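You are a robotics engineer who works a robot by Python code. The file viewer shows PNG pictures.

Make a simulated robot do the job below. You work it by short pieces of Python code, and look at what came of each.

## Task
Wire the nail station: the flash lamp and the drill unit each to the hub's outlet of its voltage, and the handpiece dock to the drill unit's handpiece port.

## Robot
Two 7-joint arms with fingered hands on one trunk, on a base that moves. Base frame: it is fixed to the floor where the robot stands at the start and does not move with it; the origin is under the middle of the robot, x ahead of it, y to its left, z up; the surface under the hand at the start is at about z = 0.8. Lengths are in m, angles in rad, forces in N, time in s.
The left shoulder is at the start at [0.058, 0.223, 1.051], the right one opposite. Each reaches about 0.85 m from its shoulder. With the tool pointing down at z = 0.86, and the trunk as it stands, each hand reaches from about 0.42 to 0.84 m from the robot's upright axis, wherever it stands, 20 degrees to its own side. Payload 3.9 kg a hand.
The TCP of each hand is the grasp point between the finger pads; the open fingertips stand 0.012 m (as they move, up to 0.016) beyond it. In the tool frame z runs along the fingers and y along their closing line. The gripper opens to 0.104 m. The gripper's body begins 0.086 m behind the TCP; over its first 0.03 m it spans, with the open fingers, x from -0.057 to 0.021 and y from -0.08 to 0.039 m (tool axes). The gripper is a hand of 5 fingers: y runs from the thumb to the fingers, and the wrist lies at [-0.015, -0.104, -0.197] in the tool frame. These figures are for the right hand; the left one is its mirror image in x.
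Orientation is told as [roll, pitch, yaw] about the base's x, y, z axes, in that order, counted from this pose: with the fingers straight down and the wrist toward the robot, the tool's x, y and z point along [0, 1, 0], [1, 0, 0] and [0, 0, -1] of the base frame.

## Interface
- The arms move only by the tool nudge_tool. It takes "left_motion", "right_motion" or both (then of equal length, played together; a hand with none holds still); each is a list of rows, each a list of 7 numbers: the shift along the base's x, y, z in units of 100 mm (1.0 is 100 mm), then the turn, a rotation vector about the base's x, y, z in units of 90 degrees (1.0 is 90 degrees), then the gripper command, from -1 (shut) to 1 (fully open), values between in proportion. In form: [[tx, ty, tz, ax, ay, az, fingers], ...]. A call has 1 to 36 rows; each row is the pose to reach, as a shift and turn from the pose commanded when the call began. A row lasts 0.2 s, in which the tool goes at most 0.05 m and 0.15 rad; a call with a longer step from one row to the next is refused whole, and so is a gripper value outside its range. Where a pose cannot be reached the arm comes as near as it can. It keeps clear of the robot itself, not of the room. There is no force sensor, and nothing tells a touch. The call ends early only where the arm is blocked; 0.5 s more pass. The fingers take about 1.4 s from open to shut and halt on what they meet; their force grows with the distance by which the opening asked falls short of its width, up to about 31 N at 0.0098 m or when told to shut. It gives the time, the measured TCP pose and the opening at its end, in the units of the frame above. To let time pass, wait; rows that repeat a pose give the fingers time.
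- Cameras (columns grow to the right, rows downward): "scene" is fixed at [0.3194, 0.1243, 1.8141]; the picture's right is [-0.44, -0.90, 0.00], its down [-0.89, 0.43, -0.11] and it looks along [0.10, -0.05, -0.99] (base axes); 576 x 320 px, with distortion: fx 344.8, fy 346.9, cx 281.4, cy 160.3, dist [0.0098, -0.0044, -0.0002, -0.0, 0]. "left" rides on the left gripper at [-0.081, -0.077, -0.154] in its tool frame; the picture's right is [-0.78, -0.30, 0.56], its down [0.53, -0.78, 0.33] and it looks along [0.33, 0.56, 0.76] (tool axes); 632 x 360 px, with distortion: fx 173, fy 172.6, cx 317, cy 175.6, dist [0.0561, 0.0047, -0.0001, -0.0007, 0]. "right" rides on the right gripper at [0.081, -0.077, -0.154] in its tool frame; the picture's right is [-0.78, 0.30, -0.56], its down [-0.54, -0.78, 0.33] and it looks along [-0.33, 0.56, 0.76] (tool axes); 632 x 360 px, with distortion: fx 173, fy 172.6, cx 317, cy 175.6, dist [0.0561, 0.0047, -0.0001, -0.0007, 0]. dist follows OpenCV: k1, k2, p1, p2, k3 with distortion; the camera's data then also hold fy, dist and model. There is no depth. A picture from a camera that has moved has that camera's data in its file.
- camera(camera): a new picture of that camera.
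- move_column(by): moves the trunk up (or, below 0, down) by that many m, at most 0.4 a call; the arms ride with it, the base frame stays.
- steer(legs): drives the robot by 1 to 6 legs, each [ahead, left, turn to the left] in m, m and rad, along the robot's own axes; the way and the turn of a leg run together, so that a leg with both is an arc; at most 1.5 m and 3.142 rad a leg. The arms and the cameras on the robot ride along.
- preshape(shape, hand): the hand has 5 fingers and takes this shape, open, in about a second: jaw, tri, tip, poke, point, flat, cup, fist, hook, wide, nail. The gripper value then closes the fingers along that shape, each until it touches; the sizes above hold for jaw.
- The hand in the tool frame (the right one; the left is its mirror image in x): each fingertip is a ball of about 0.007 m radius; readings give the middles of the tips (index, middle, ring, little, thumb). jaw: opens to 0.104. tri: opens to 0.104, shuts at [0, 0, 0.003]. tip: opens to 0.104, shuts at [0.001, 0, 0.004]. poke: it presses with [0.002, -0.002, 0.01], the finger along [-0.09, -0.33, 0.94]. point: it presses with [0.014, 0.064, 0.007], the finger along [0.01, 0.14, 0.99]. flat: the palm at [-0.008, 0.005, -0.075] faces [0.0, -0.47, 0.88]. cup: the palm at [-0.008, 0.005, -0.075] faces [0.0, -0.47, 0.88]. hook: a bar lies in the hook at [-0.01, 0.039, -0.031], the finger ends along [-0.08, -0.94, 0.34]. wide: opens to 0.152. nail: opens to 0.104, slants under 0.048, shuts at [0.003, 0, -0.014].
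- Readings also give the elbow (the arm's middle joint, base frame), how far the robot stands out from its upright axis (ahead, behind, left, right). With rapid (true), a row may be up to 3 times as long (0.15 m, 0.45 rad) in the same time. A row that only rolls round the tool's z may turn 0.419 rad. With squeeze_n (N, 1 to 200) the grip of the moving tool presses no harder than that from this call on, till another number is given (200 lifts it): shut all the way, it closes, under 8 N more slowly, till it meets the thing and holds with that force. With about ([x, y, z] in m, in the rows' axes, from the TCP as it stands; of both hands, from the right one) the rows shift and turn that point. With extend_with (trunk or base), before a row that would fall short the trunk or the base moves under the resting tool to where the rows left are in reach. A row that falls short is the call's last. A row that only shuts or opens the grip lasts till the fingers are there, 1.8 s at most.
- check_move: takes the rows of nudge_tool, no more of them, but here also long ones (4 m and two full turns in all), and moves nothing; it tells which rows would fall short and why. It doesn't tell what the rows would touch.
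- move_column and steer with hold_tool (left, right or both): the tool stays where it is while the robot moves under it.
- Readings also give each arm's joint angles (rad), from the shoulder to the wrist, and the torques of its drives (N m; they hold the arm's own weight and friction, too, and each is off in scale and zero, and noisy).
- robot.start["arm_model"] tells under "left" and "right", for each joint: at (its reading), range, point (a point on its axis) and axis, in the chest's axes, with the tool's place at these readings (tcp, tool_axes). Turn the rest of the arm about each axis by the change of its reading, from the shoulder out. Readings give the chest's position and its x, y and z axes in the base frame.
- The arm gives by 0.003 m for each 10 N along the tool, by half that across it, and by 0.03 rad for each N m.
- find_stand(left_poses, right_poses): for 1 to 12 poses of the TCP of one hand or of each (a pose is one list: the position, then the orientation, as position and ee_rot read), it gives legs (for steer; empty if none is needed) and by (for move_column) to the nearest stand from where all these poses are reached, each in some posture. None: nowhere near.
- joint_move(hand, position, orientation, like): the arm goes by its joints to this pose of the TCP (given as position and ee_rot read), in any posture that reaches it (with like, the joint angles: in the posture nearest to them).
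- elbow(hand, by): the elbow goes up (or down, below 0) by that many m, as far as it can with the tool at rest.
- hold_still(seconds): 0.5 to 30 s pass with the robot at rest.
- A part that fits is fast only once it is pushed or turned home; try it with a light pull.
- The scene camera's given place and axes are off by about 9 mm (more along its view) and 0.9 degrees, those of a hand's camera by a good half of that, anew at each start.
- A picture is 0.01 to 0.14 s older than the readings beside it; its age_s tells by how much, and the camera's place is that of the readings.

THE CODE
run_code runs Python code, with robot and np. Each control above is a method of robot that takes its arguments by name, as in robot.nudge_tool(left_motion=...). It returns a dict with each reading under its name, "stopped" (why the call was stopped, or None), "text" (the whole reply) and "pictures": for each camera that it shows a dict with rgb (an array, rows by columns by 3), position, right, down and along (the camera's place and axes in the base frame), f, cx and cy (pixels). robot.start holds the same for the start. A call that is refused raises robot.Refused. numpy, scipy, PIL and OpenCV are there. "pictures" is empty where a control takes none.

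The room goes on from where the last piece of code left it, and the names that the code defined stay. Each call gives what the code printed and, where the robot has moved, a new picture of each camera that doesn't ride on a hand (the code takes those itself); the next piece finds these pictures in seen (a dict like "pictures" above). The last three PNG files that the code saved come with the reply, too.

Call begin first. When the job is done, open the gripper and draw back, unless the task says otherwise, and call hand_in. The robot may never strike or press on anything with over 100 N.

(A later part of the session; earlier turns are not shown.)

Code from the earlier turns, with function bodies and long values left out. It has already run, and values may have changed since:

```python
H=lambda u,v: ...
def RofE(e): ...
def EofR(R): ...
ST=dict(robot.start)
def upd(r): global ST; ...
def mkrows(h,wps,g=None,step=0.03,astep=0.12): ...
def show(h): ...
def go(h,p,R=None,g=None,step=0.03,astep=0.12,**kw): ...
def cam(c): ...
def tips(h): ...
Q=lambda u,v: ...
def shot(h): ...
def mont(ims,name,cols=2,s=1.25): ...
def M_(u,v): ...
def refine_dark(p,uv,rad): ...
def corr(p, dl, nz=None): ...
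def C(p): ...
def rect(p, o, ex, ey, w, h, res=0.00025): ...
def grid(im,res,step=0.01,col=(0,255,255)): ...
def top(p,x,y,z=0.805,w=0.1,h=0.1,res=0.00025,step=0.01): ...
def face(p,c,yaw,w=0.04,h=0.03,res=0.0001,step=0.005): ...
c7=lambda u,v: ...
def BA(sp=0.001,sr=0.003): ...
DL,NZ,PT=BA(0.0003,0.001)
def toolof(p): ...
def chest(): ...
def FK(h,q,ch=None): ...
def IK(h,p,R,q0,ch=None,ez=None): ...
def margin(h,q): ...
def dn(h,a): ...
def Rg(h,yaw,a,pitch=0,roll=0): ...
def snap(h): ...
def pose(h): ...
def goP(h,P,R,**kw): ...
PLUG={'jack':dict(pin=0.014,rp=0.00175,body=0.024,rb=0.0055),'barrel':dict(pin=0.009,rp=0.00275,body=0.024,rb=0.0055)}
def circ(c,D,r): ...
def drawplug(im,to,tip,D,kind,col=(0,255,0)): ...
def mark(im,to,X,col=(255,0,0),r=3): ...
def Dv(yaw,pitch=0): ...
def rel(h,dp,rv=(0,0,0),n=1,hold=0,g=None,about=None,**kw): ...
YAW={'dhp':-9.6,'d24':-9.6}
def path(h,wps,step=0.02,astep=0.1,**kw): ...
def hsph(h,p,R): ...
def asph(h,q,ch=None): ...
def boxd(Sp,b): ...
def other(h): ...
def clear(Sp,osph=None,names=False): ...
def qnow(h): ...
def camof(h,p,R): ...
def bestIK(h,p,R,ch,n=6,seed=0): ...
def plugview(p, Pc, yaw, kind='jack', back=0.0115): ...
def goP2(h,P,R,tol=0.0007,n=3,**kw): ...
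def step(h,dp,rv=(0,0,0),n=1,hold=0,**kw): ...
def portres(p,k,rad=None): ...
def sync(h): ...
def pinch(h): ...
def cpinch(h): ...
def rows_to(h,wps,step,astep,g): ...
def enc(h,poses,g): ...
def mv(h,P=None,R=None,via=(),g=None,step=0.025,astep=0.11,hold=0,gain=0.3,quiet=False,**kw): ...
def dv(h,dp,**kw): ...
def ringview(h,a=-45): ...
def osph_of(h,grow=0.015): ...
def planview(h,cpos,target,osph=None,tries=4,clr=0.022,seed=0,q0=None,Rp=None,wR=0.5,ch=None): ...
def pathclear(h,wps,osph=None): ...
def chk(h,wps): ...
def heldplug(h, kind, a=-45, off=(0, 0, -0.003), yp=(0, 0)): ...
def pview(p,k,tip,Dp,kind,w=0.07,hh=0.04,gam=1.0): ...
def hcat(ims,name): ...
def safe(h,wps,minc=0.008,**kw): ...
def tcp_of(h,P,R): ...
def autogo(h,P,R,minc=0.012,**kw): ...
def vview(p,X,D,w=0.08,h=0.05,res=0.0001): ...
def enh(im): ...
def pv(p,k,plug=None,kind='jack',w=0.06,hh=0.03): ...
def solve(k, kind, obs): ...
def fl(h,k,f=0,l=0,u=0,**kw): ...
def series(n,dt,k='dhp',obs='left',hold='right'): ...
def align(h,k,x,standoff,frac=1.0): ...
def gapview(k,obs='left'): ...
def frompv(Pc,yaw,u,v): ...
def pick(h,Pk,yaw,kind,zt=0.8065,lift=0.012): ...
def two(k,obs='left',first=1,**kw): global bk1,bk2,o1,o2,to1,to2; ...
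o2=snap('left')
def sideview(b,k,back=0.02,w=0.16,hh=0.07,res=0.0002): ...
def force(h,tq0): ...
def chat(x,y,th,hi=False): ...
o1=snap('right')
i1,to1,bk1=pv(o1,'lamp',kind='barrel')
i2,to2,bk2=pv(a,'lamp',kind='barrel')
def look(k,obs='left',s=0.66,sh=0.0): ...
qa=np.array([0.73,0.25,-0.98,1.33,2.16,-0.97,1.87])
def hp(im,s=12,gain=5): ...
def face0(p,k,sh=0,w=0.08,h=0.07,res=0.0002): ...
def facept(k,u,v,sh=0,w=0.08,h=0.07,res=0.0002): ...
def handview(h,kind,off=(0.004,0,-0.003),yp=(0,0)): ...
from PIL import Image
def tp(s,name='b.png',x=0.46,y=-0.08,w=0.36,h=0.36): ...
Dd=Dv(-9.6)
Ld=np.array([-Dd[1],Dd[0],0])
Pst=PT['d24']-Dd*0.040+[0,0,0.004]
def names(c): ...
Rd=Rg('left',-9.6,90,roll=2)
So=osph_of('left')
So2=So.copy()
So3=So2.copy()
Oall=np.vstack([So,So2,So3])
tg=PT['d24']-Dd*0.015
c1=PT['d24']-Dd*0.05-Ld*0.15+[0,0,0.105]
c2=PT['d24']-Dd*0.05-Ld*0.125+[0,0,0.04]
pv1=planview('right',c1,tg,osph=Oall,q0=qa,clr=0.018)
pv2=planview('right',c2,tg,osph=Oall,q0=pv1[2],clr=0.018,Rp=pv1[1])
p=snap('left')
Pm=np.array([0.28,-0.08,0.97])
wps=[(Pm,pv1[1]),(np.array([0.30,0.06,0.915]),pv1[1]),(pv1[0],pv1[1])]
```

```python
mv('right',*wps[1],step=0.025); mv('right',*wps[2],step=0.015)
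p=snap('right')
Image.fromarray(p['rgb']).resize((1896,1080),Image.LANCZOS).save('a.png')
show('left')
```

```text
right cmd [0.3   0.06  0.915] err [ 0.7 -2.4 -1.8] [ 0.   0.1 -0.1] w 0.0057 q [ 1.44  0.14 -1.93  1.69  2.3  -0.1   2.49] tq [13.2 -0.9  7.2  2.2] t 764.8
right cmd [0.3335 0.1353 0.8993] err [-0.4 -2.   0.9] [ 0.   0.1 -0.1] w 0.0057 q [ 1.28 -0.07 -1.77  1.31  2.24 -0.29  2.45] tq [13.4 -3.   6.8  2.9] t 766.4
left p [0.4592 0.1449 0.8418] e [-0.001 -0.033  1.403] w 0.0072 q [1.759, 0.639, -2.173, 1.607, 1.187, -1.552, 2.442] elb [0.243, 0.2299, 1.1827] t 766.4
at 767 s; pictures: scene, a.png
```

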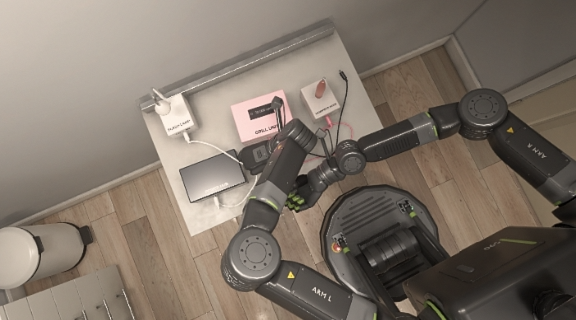

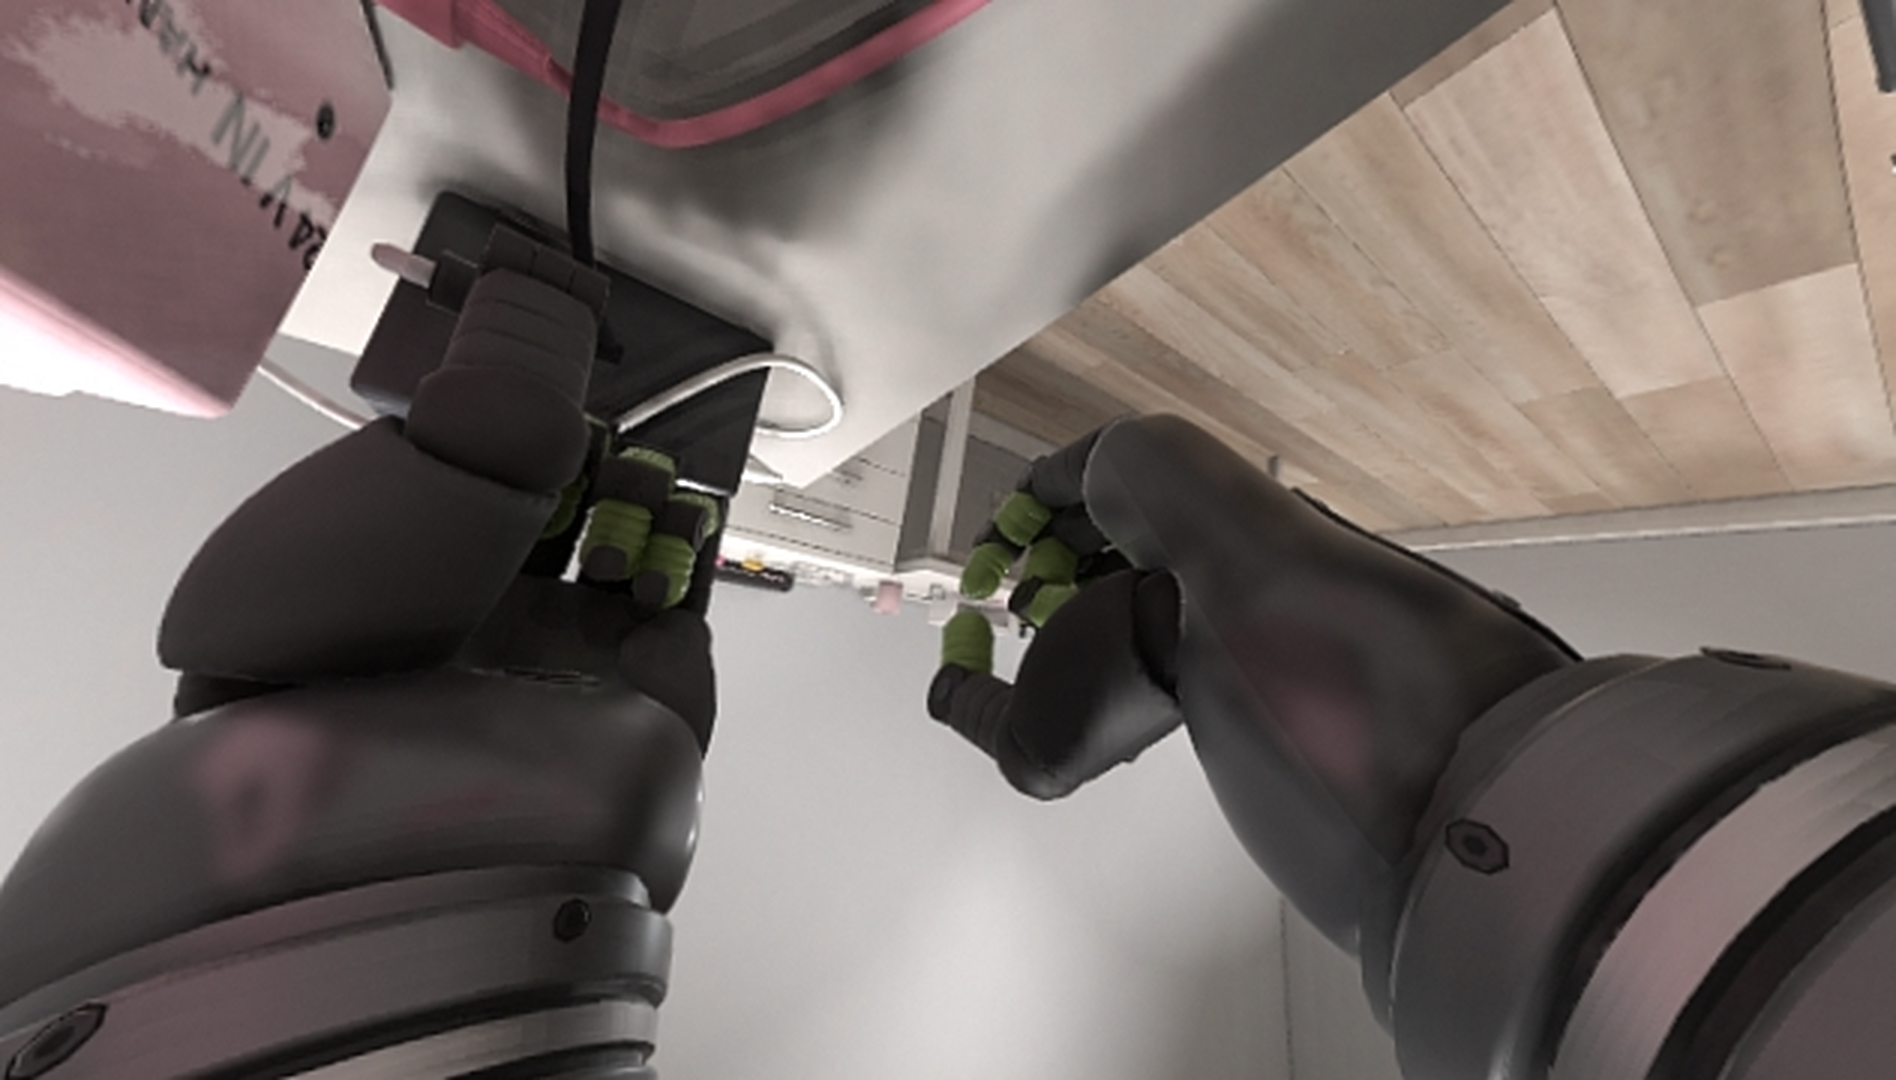

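```python
mv('left',Pst,Rd,step=0.008)
print(chk('right',[(pv2[0],pv2[1])]),pathclear('right',[(pv2[0],pv2[1])],osph_of('left')))
two('d24','right',1,kind='barrel')
print(bk1 if not callable(bk1) else '', )
```

```text
left cmd [0.4624 0.1441 0.8331] err [ 1.3 -1.5  1.6] [ 0.4 -0.1 -0.4] w 0.0062 q [ 1.7   0.63 -2.16  1.58  1.15 -1.54  2.45] tq [18.8  1.5  3.  -2. ] t 767.6
every row is in reach
path clearance {'other': (0.02, 2), 'table': (0.018, 4), 'drill': (0.02, 8), 'wcord': (0.018, 0)}
True 0.018
via [0. 0. 0.] 0 clear 0.018
port expected [[641. 187.]] [[637. 187.]]
left nail 0.0047 [[-0.0037, 0.0075, -0.0128], [0.0072, -0.0025, -0.0587], [0.0253, -0.0047, -0.0644], [0.0369, -0.0064, -0.0701], [-0.0029, -0.0129, -0.014]]
at 769 s; pictures: scene, a.png
```

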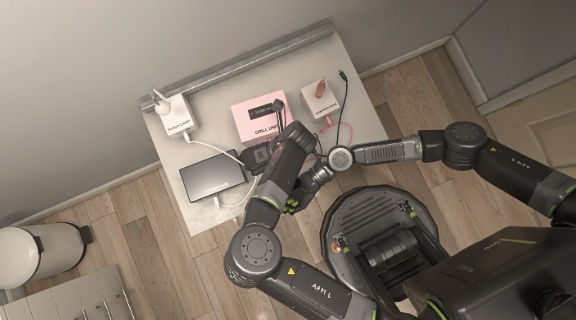

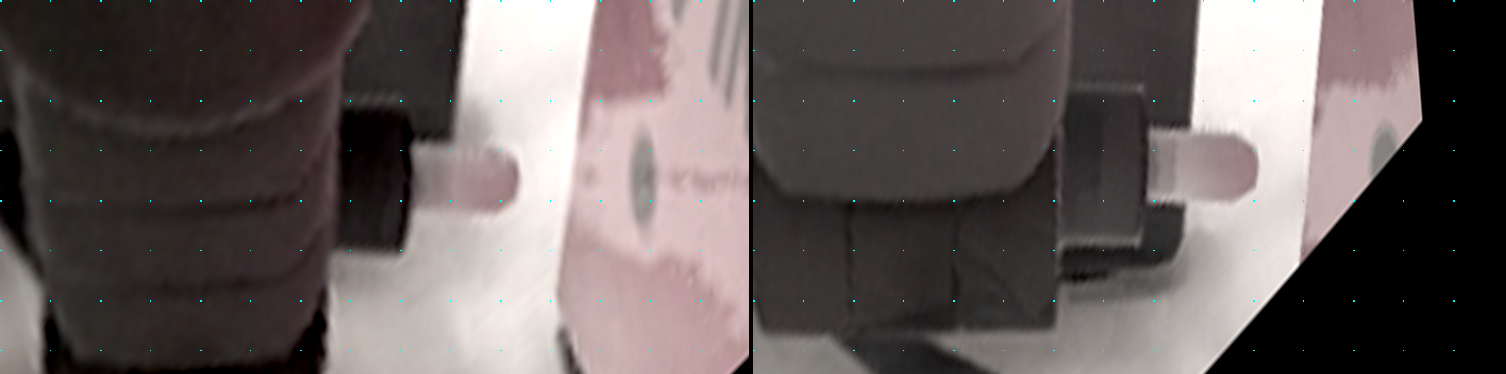

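```python
print(ST['left_joint torques'],ST['left_joint angles'])
p=snap('right'); pl=snap('left')
a=np.rot90(p['rgb'],2)
Image.fromarray(a).resize((1896,1080),Image.LANCZOS).save('a.png')
Image.fromarray(pl['rgb'][100:280,220:420]).resize((1200,1080),Image.LANCZOS).save('b.png')
```

```text
[19.07, 1.48, 3.15, -2.06, -1.24, -0.91, 0.07] [1.703, 0.632, -2.157, 1.581, 1.145, -1.541, 2.452]
at 769 s; pictures: a.png, b.png
```

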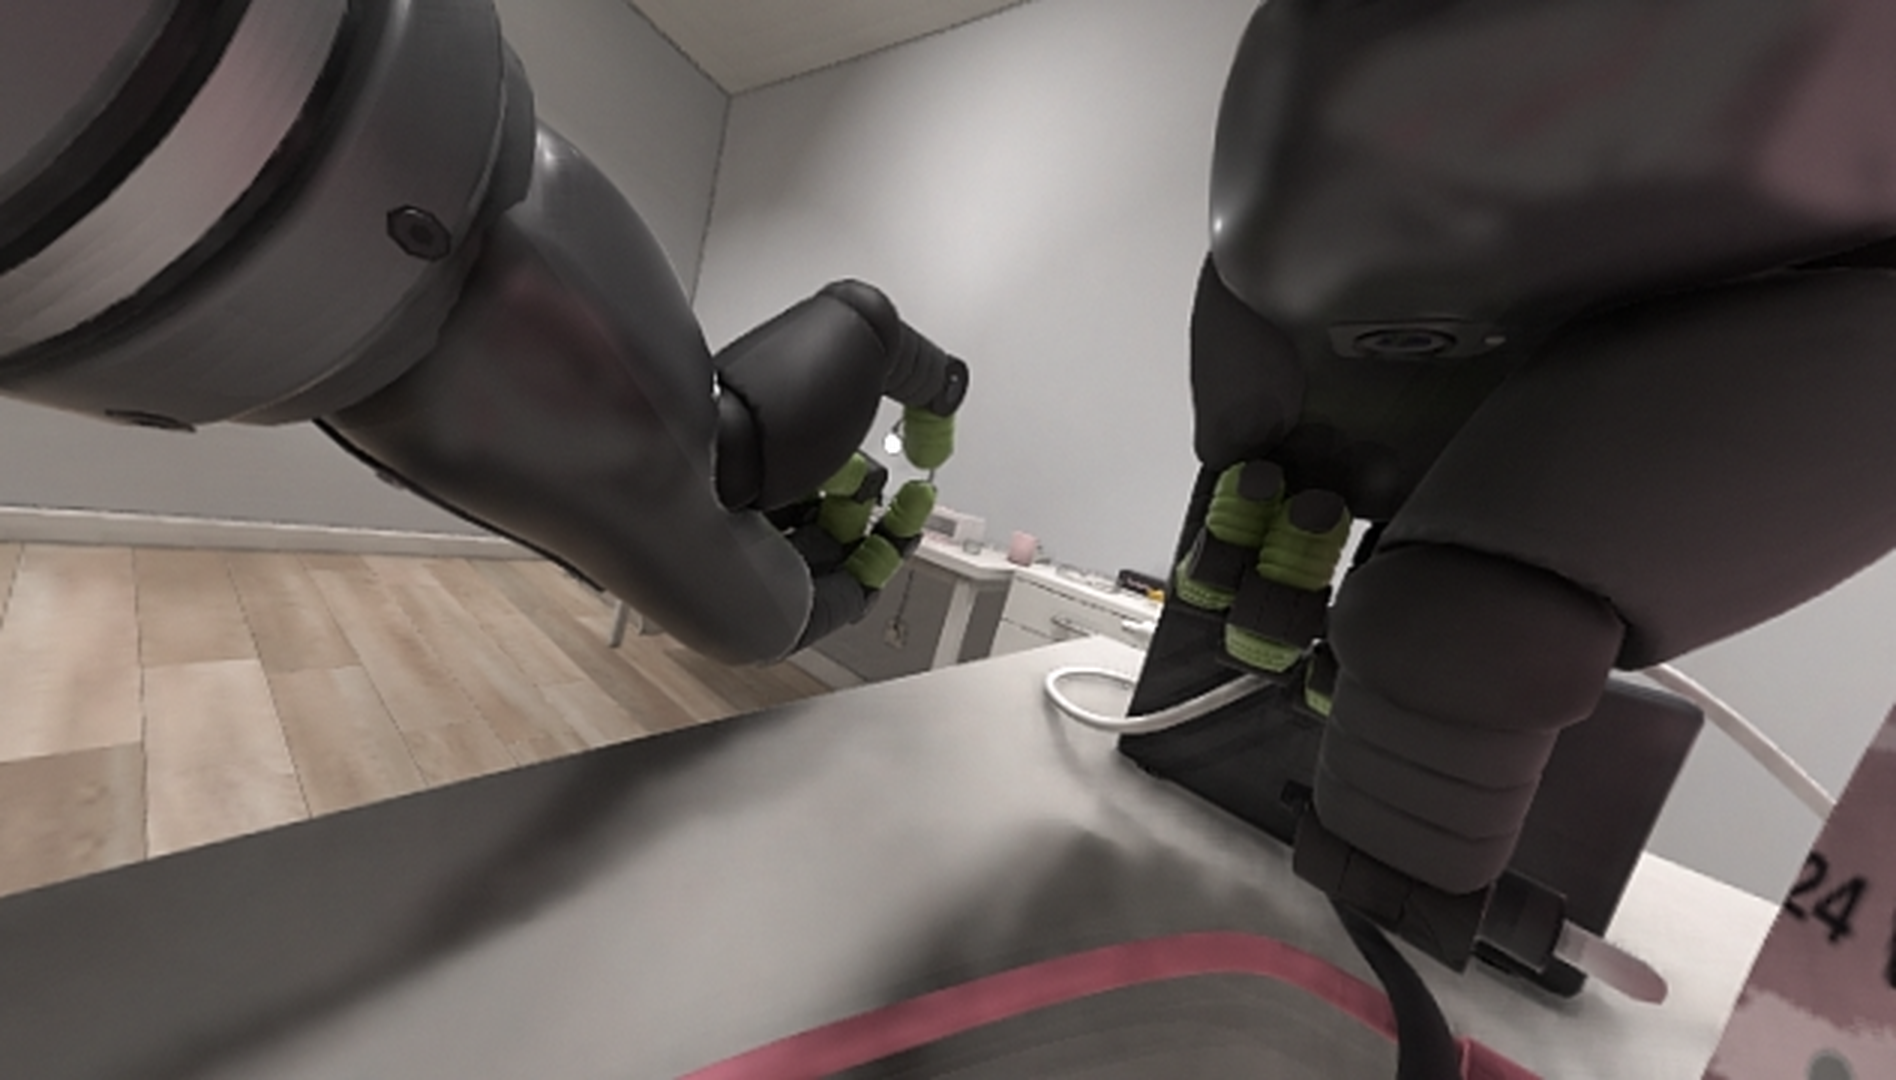

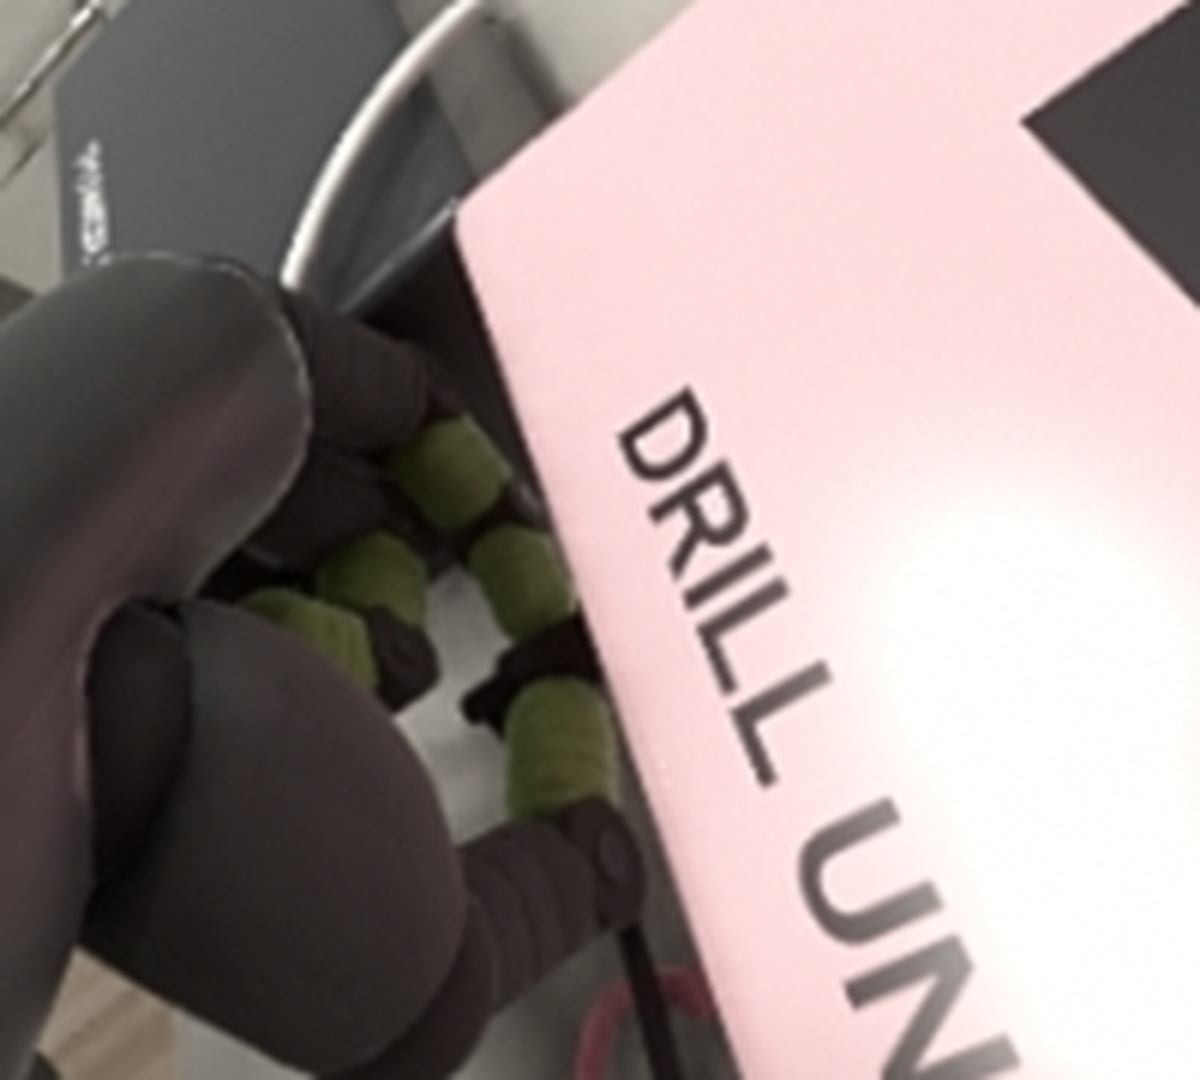

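```python
Rd=Rg('left',-9.6,90,roll=8)
mv('left',Pst+[0,0,0.001],Rd,step=0.005,astep=0.03,hold=2)
tips('left'); print(ST['left_joint torques'])
p=snap('right')
a=np.rot90(p['rgb'],2)
Image.fromarray(a).resize((1896,1080),Image.LANCZOS).save('a.png')
```

```text
left cmd [0.4624 0.1441 0.8341] err [ 1.3  1.4 -0.3] [-0.3  0.1 -0.1] w 0.0048 q [ 1.69  0.59 -2.18  1.57  1.11 -1.6   2.5 ] tq [20.2 -0.3  4.8 -0.7] t 769.8
left nail 0.0048 [[-0.0037, 0.0075, -0.0128], [0.0072, -0.0025, -0.0587], [0.0253, -0.0047, -0.0644], [0.0369, -0.0064, -0.0701], [-0.0022, -0.0132, -0.0136]]
[20.21, -0.3, 4.75, -0.69, -0.87, -1.07, 0.08]
at 770 s; pictures: scene, a.png
```

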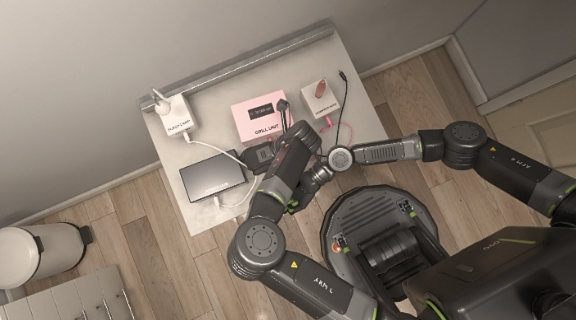

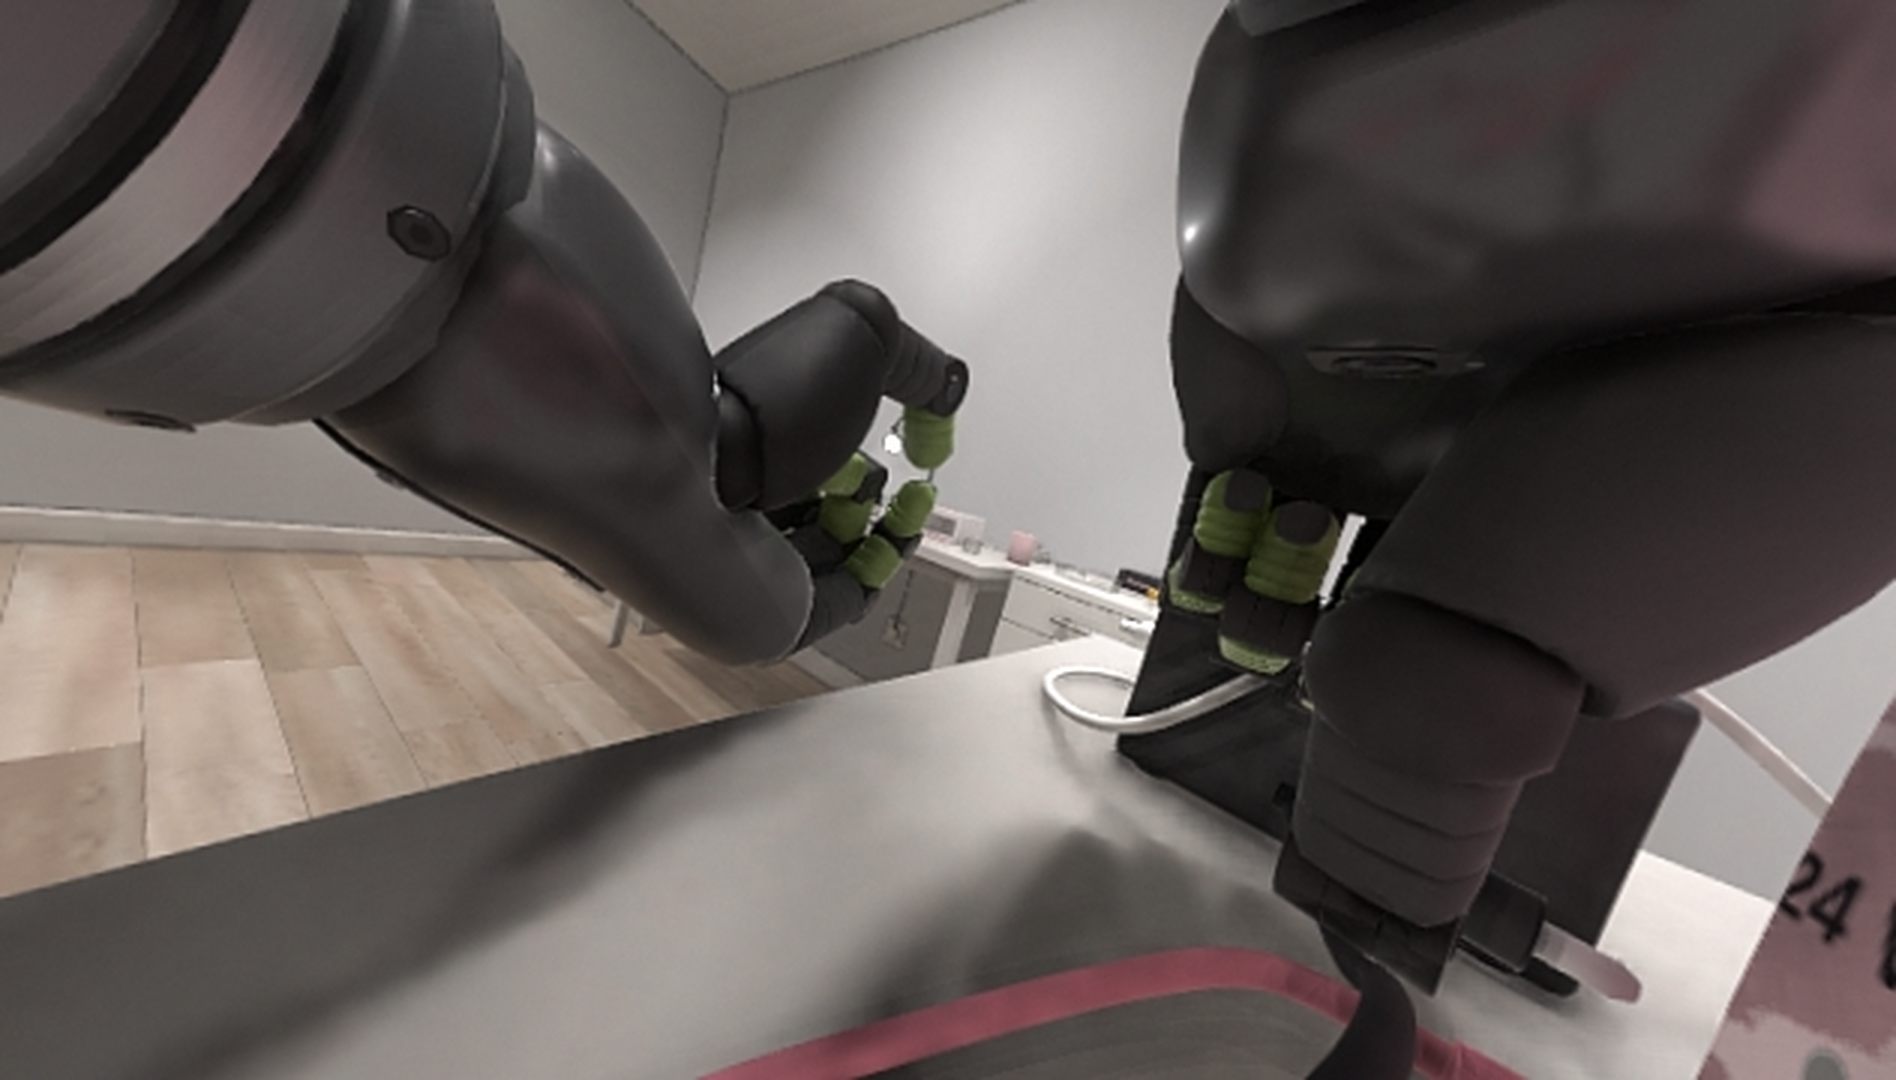

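```python
So=osph_of('left'); So3=So.copy(); So3[:,:3]+=Dd*0.024
Oall=np.vstack([So,So3])
tg=PT['d24']+Dd*0.012+[0,0,-0.008]
c1=PT['d24']-Dd*0.05-Ld*0.165+[0,0,0.085]
c2=PT['d24']-Dd*0.045-Ld*0.135+[0,0,0.038]
pv2=planview('right',c2,tg,osph=Oall,q0=qnow('right'),clr=0.012,Rp=pv2[1])
pv1=planview('right',c1,tg,osph=Oall,q0=pv2[2],clr=0.012,Rp=pv2[1])
print(chk('right',[pv2[:2],pv1[:2]]),pathclear('right',[pv2[:2],pv1[:2]],osph_of('left')))
```

```text
view cost 0.194 q [ 1.02 -0.12 -1.57  1.1   2.33 -0.37  1.98] tcp [0.3451 0.1625 0.874 ] e [-145.   65.  124.] cam [ 0.432  -0.0039  0.8724] clear {'table': (0.012, 4), 'drill': (0.029, 8), 'dock': (0.023, 8), 'wcord': (0.012, 0), 'other': (0.011, 2)}
view cost 0.016 q [ 1.17 -0.06 -1.66  1.3   1.89 -0.33  2.65] tcp [0.3411 0.1476 0.8922] e [-126.   69.  140.] cam [ 0.4239 -0.02    0.9102] clear {'other': (0.012, 8)}
every row is in reach
path clearance {'table': (0.012, 4), 'drill': (0.024, 8), 'dock': (0.023, 8), 'wcord': (0.012, 0), 'other': (0.011, 2)}
True 0.011
at 770 s; pictures: scene
```

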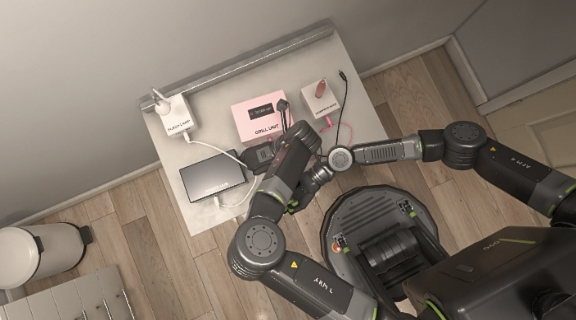

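```python
mv('right',pv2[0],pv2[1],step=0.01)
two('d24','right',2,kind='barrel')
```

```text
right cmd [0.3471 0.1487 0.8685] err [ 0.4 -0.2 -1.6] [ 0.   0.2 -0.1] w 0.0057 q [ 0.98 -0.12 -1.52  1.11  2.21 -0.39  2.05] tq [11.7 -5.5  5.7  5.1] t 770.6
via [0. 0. 0.] 0 clear 0.021
port expected [[642. 187.]] [[641. 187.]]
left nail 0.0048 [[-0.0037, 0.0075, -0.0128], [0.0072, -0.0025, -0.0587], [0.0253, -0.0047, -0.0644], [0.0369, -0.0064, -0.0701], [-0.0022, -0.0132, -0.0136]]
at 772 s; pictures: scene, a.png
```

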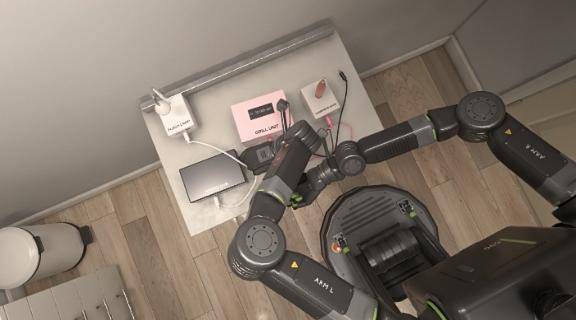

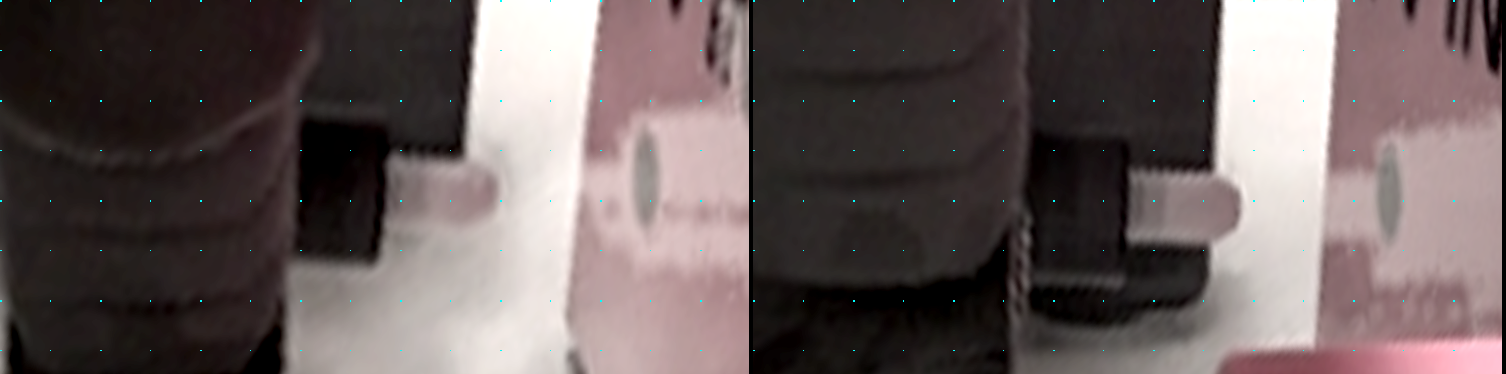

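```python
try:
    x=solve('d24','barrel',[(o1,bk1,(645,178),(498,191),(384,191),None),(o2,bk2,(636,191),(489,208),(375,207),None)])
    print(x)
except Exception as e:
    import traceback; traceback.print_exc()
print(pinch('left'),cpinch('left'))
t=np.array(ST['left_fingertips']); Rn=RofE(ST['left_ee_rot']); pn=np.array(ST['left_position'])
mid=pn+Rn@((t[0]+t[4])/2); print(mid, (mid-PT['d24'])@Dd,(mid-PT['d24'])@Ld,(mid-PT['d24'])[2])
import dis
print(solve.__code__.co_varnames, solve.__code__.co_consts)
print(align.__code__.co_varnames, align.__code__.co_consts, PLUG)
```

```text
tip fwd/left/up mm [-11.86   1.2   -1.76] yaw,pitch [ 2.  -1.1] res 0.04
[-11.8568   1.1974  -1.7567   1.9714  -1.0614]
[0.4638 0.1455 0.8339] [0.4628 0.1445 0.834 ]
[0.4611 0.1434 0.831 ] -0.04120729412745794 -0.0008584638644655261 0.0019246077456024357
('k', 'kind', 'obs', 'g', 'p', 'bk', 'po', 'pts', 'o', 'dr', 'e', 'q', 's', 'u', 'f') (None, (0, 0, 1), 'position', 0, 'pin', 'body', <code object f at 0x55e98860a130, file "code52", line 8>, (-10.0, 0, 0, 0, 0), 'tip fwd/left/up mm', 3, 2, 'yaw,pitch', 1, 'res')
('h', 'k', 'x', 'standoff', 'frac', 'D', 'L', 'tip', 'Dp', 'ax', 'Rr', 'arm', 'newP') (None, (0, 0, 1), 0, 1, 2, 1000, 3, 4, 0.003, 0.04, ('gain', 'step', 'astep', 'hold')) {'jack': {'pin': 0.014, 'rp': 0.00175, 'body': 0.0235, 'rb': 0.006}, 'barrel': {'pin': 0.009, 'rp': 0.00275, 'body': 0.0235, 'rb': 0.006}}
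at 772 s; pictures: none, as the robot has not moved
```

```python
x2=np.array(x); x2[1]=0.9; x2[3]=1.0
align('left','d24',x2,4)
two('d24','right',1,kind='barrel')
```

```text
left cmd [0.4705 0.1428 0.8353] err [-0.9 -0.9 -1.7] [-0.3  0.2  0.3] w 0.0048 q [ 1.69  0.58 -2.18  1.56  1.09 -1.59  2.5 ] tq [20.9 -1.2  6.1  0.4] t 773.4
via [0. 0. 0.] 0 clear 0.012
port expected [[642. 187.]] [[642. 187.]]
left nail 0.0048 [[-0.004, 0.0089, -0.0127], [0.0072, -0.0025, -0.0587], [0.0253, -0.0047, -0.0644], [0.0369, -0.0064, -0.0701], [-0.002, -0.0137, -0.0147]]
at 774 s; pictures: scene, a.png
```

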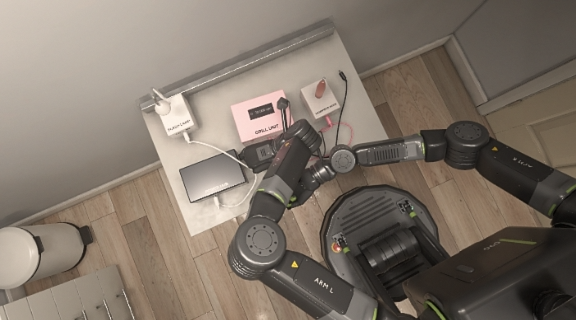

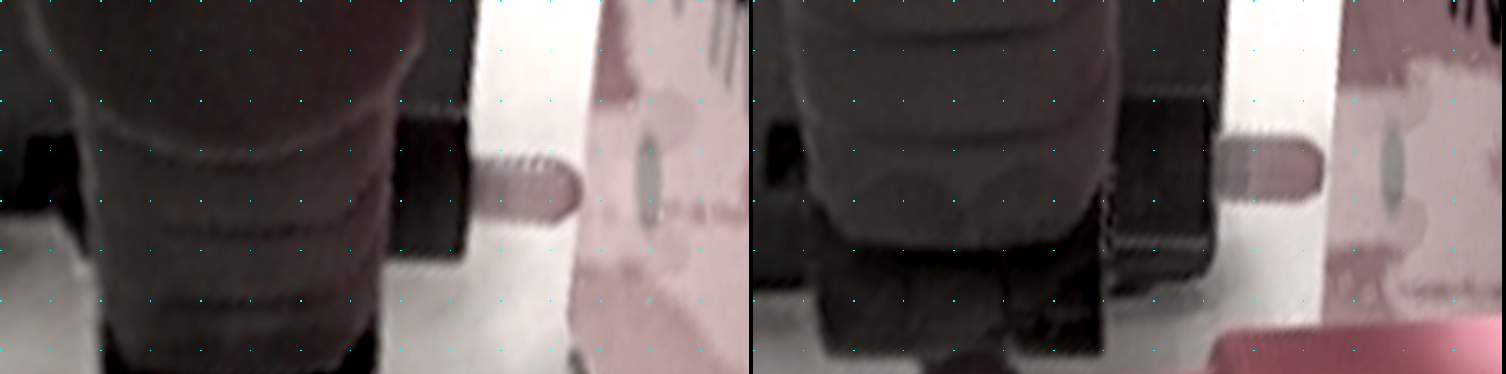

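```python
x=solve('d24','barrel',[(o1,bk1,(649,180),(583,191),(468,189),None),(o2,bk2,(640,164),(571,169),(462,167),None)])
def kin(h,k):
    t=np.array(ST[h+'_fingertips']); Rn=RofE(ST[h+'_ee_rot']); pn=np.array(ST[h+'_position'])
    D=Dv(YAW[k]); L=np.array([-D[1],D[0],0])
    mid=pn+Rn@((t[0]+t[4])/2)-PT[k]; print('tips mid f/l/u mm',np.round([mid@D*1e3,mid@L*1e3,mid[2]*1e3],1))
kin('left','d24')
```

```text
tip fwd/left/up mm [-6.28 -2.8   0.36] yaw,pitch [-0.7 -0.8] res 0.12
tips mid f/l/u mm [-34.   -1.7   3.3]
at 774 s; pictures: none, as the robot has not moved
```

```python
fl('left','d24',4.0,1.0,0.3)
kin('left','d24')
two('d24','right',2,kind='barrel')
```

```text
left cmd [0.4746 0.1431 0.8356] err [-0.6  0.3 -0.8] [-0.4  0.2  0.2] w 0.0048 q [ 1.68  0.58 -2.17  1.54  1.1  -1.58  2.48] tq [20.1 -1.2  5.8 -0.3] t 775.1
tips mid f/l/u mm [-29.9  -0.6   3.5]
via [0. 0. 0.] 0 clear 0.021
port expected [[642. 187.]] [[642. 187.]]
left nail 0.0048 [[-0.004, 0.0089, -0.0127], [0.0072, -0.0025, -0.0587], [0.0253, -0.0047, -0.0644], [0.0369, -0.0064, -0.0701], [-0.002, -0.0137, -0.0147]]
at 777 s; pictures: scene, a.png
```

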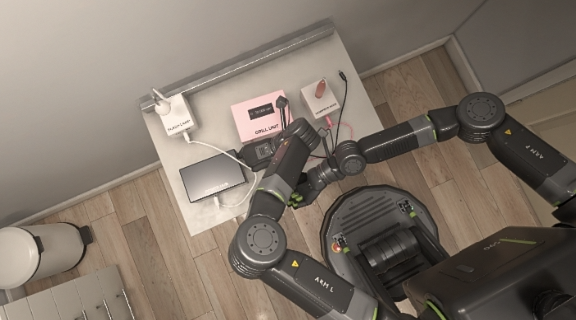

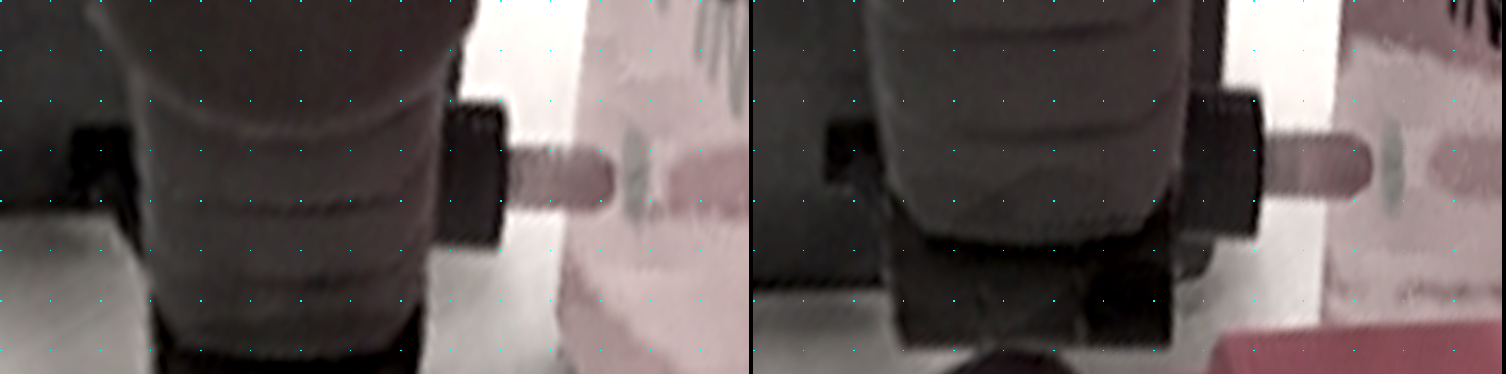

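```python
tq0=np.array(ST['left_joint torques'])
ims=[]
fl('left','d24',2.0,0.7,-0.1); ims.append(look('d24','right')); force('left',tq0)
fl('left','d24',2.5,0,0); ims.append(look('d24','right')); force('left',tq0)
fl('left','d24',2.5,0,0); ims.append(look('d24','right')); force('left',tq0)
kin('left','d24')
mont(ims,'a.png')
```

```text
left cmd [0.4767 0.1434 0.8355] err [-0.9 -0.3 -0.1] [-0.3  0.2  0.2] w 0.0048 q [ 1.68  0.57 -2.17  1.53  1.1  -1.58  2.48] tq [20.2 -1.1  5.7 -0.5] t 777.3
left cmd [0.4791 0.143  0.8355] err [-2.2 -0.4 -1.9] [-0.2  0.2  0.3] w 0.0048 q [ 1.68  0.57 -2.17  1.52  1.1  -1.58  2.47] tq [21.2 -1.2  5.8 -0.8] t 777.8
left cmd [0.4816 0.1426 0.8355] err [-2.3  0.5 -0.7] [-0.2  0.2  0.5] w 0.0054 q [ 1.68  0.56 -2.17  1.51  1.1  -1.58  2.47] tq [22.1 -1.8  7.4 -1. ] t 778.3
tips mid f/l/u mm [-24.3   1.6   5.7]
at 778 s; pictures: scene, a.png
```

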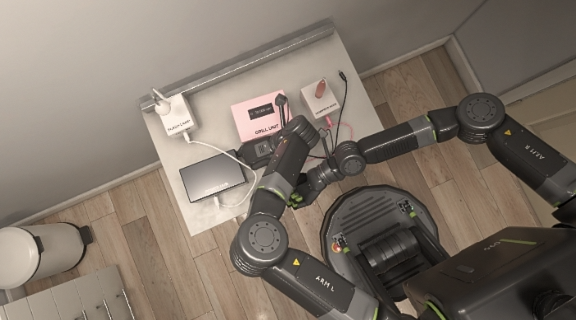

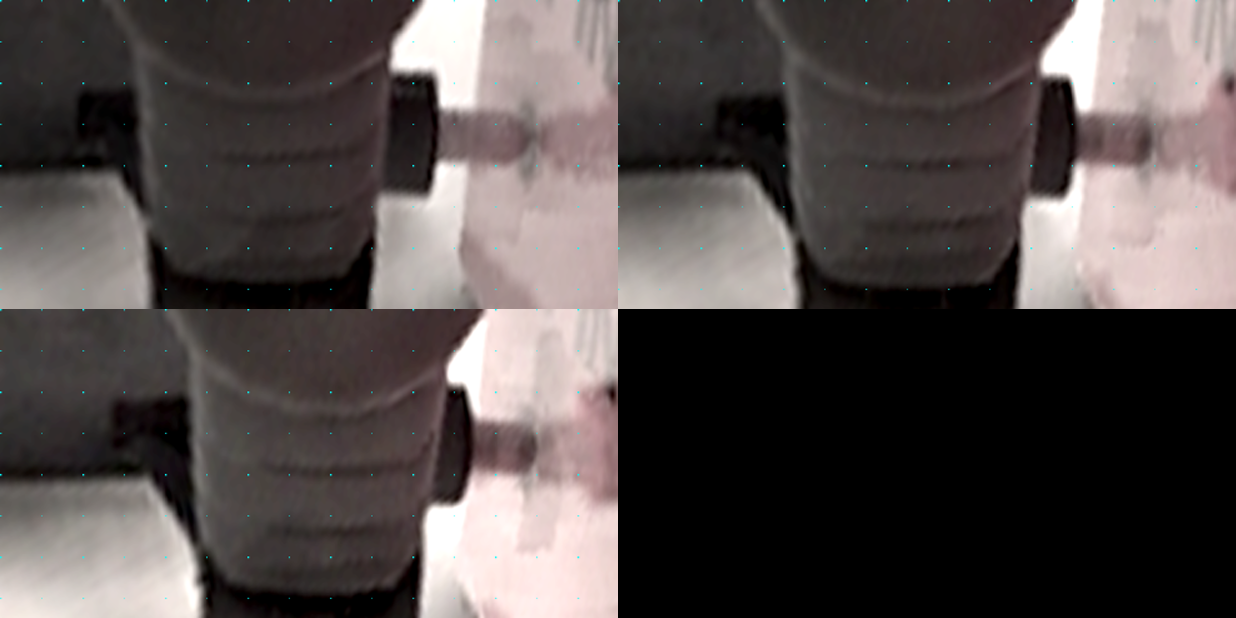

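```python
ims=[]
mv('left',hold=3,squeeze_n=22); tips('left'); ims.append(look('d24','right'))
fl('left','d24',2.5,0,0); ims.append(look('d24','right')); print(force('left',tq0))
fl('left','d24',2.5,0,0); ims.append(look('d24','right')); print(force('left',tq0))
kin('left','d24'); tips('left')
mont(ims,'a.png')
```

```text
left cmd [0.4816 0.1426 0.8355] err [-0.5 -1.  -1. ] [-0.4  0.2  0.2] w 0.0046 q [ 1.68  0.56 -2.17  1.51  1.1  -1.58  2.46] tq [22.2 -0.7  6.4 -0.5] t 779.2
left nail 0.0046 [[-0.0028, 0.0081, -0.0128], [0.0072, -0.0025, -0.0587], [0.0253, -0.0047, -0.0644], [0.0369, -0.0064, -0.0701], [-0.002, -0.0107, -0.015]]
left cmd [0.4839 0.1419 0.8352] err [-3.6  0.1 -0.1] [-0.2  0.2  0.3] w 0.0046 q [ 1.67  0.56 -2.17  1.5   1.1  -1.58  2.46] tq [22.2 -1.8  7.3 -1.4] t 779.7
[ 8.3 -1.3 -2.6]
left cmd [0.4864 0.1415 0.8352] err [-2.3 -0.  -0.1] [-0.1  0.1  0.2] w 0.0045 q [ 1.67  0.55 -2.16  1.48  1.1  -1.57  2.45] tq [23.3 -1.9  8.1 -1.7] t 780.3
[10.2 -1.5 -1.4]
tips mid f/l/u mm [-21.2   1.    4.8]
left nail 0.0045 [[-0.0028, 0.0081, -0.0128], [0.0072, -0.0025, -0.0587], [0.0253, -0.0052, -0.0661], [0.0365, -0.0064, -0.0712], [-0.0009, -0.0113, -0.0154]]
at 780 s; pictures: scene, a.png
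```

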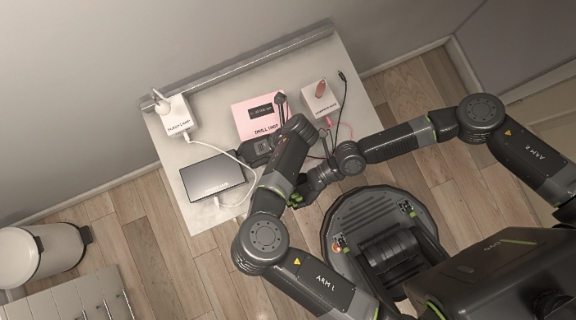

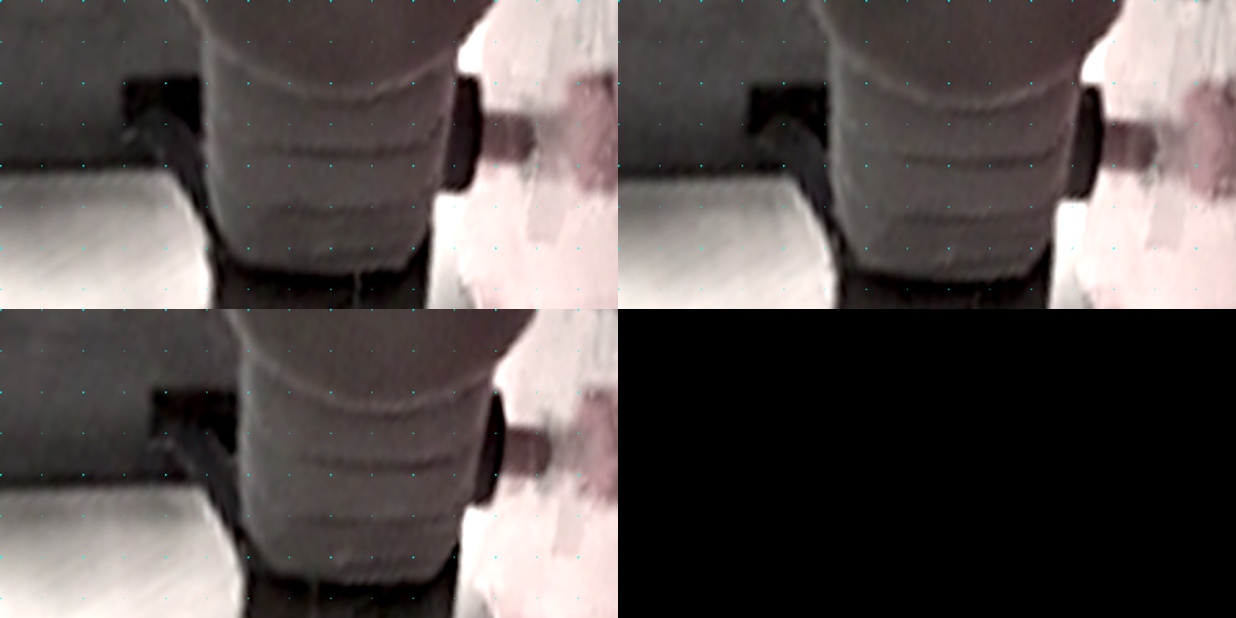

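```python
for a in (90,45,0,-42):
    Rr=Rg('left',0,a); print(a); print(np.round(Rr,2), 'wrist',np.round(Rr@np.array([0.015,-0.104,-0.197]),3),'cam',np.round(Rr@np.array([-0.081,-0.077,-0.154]),3))
Rr=Rg('right',170,78,roll=-30); print(np.round(Rr,2),'wrist',np.round(Rr@np.array([-0.015,-0.104,-0.197]),3),'cam',np.round(Rr@np.array([0.081,-0.077,-0.154]),3))
print(robot.start['arm_model']['right']['range'])
print(ST['chest position'],ST['trunk travel left (down, up)'])
```

```text
90
[[-1.  0.  0.]
 [ 0.  1.  0.]
 [-0.  0. -1.]] wrist [-0.015 -0.104  0.197] cam [ 0.081 -0.077  0.154]
45
[[-0.71  0.    0.71]
 [ 0.    1.    0.  ]
 [-0.71  0.   -0.71]] wrist [-0.15  -0.104  0.129] cam [-0.052 -0.077  0.166]
0
[[0. 0. 1.]
 [0. 0. 0.]
 [0. 0. 0.]] wrist [-0.197  0.     0.   ] cam [-0.154  0.     0.   ]
-42
[[ 0.67  0.    0.74]
 [ 0.   -1.    0.  ]
 [ 0.74  0.   -0.67]] wrist [-0.136  0.104  0.143] cam [-0.169  0.077  0.043]
[[-0.98  0.15 -0.12]
 [ 0.07  0.85  0.52]
 [ 0.18  0.5  -0.85]] wrist [ 0.023 -0.192  0.112] cam [-0.073 -0.14   0.107]
[[-1.15192, 2.96706], [-0.40143, 2.56563], [-2.56563, 2.56563], [0.03491, 2.51327], [-2.86234, 2.86234], [-2.00713, 2.00713], [-3.00197, 3.00197]]
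[-0.0631, -0.1745, 1.1594] [-0.274, 0.117]
at 780 s; pictures: none, as the robot has not moved
```

```python
fl('left','d24',-2.0,0,0); print(force('left',tq0))
mv('left',g=-0.68,hold=3); tips('left')
ims=[look('d24','right')]
Pn=cpinch('left')
mv('left',Pn+[0,-0.001,0.012]-Dd*0.002,Rd,step=0.005)
ims.append(look('d24','right'))
mv('left',Pn+[0,-0.004,0.04]-Dd*0.006,Rd,step=0.01)
ims.append(look('d24','right'))
mont(ims,'a.png')
```

```text
left cmd [0.4844 0.1418 0.8352] err [-0.4  1.1 -0.4] [-0.2  0.2  0.1] w 0.0045 q [ 1.67  0.56 -2.16  1.49  1.1  -1.57  2.45] tq [23.1 -1.2  7.  -0.4] t 780.9
[ 3.6 -1.2  1.7]
left cmd [0.4844 0.1418 0.8352] err [ 1.6 -2.1 -0.3] [-0.2  0.2 -0.4] w 0.0178 q [ 1.67  0.55 -2.16  1.49  1.1  -1.57  2.45] tq [22.   0.9  3.8 -1.6] t 782.4
left nail 0.0178 [[-0.0027, 0.0162, -0.0139], [0.0085, -0.0042, -0.0467], [0.025, -0.0065, -0.0546], [0.036, -0.0074, -0.0619], [-0.0032, -0.0165, -0.0151]]
left cmd [0.4829 0.1405 0.8471] err [-0.3  0.4 -0.5] [ 0.  -0.2  0.2] w 0.0202 q [ 1.69  0.56 -2.15  1.5   1.12 -1.61  2.45] tq [20.1 -0.8  5.3 -0.7] t 783.5
left cmd [0.479  0.1382 0.8751] err [ 0.2 -0.4  0.6] [-0.  -0.2  0.1] w 0.0176 q [ 1.78  0.58 -2.16  1.57  1.17 -1.65  2.44] tq [20.9 -0.8  6.1 -0. ] t 784.7
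at 785 s; pictures: scene, a.png
```

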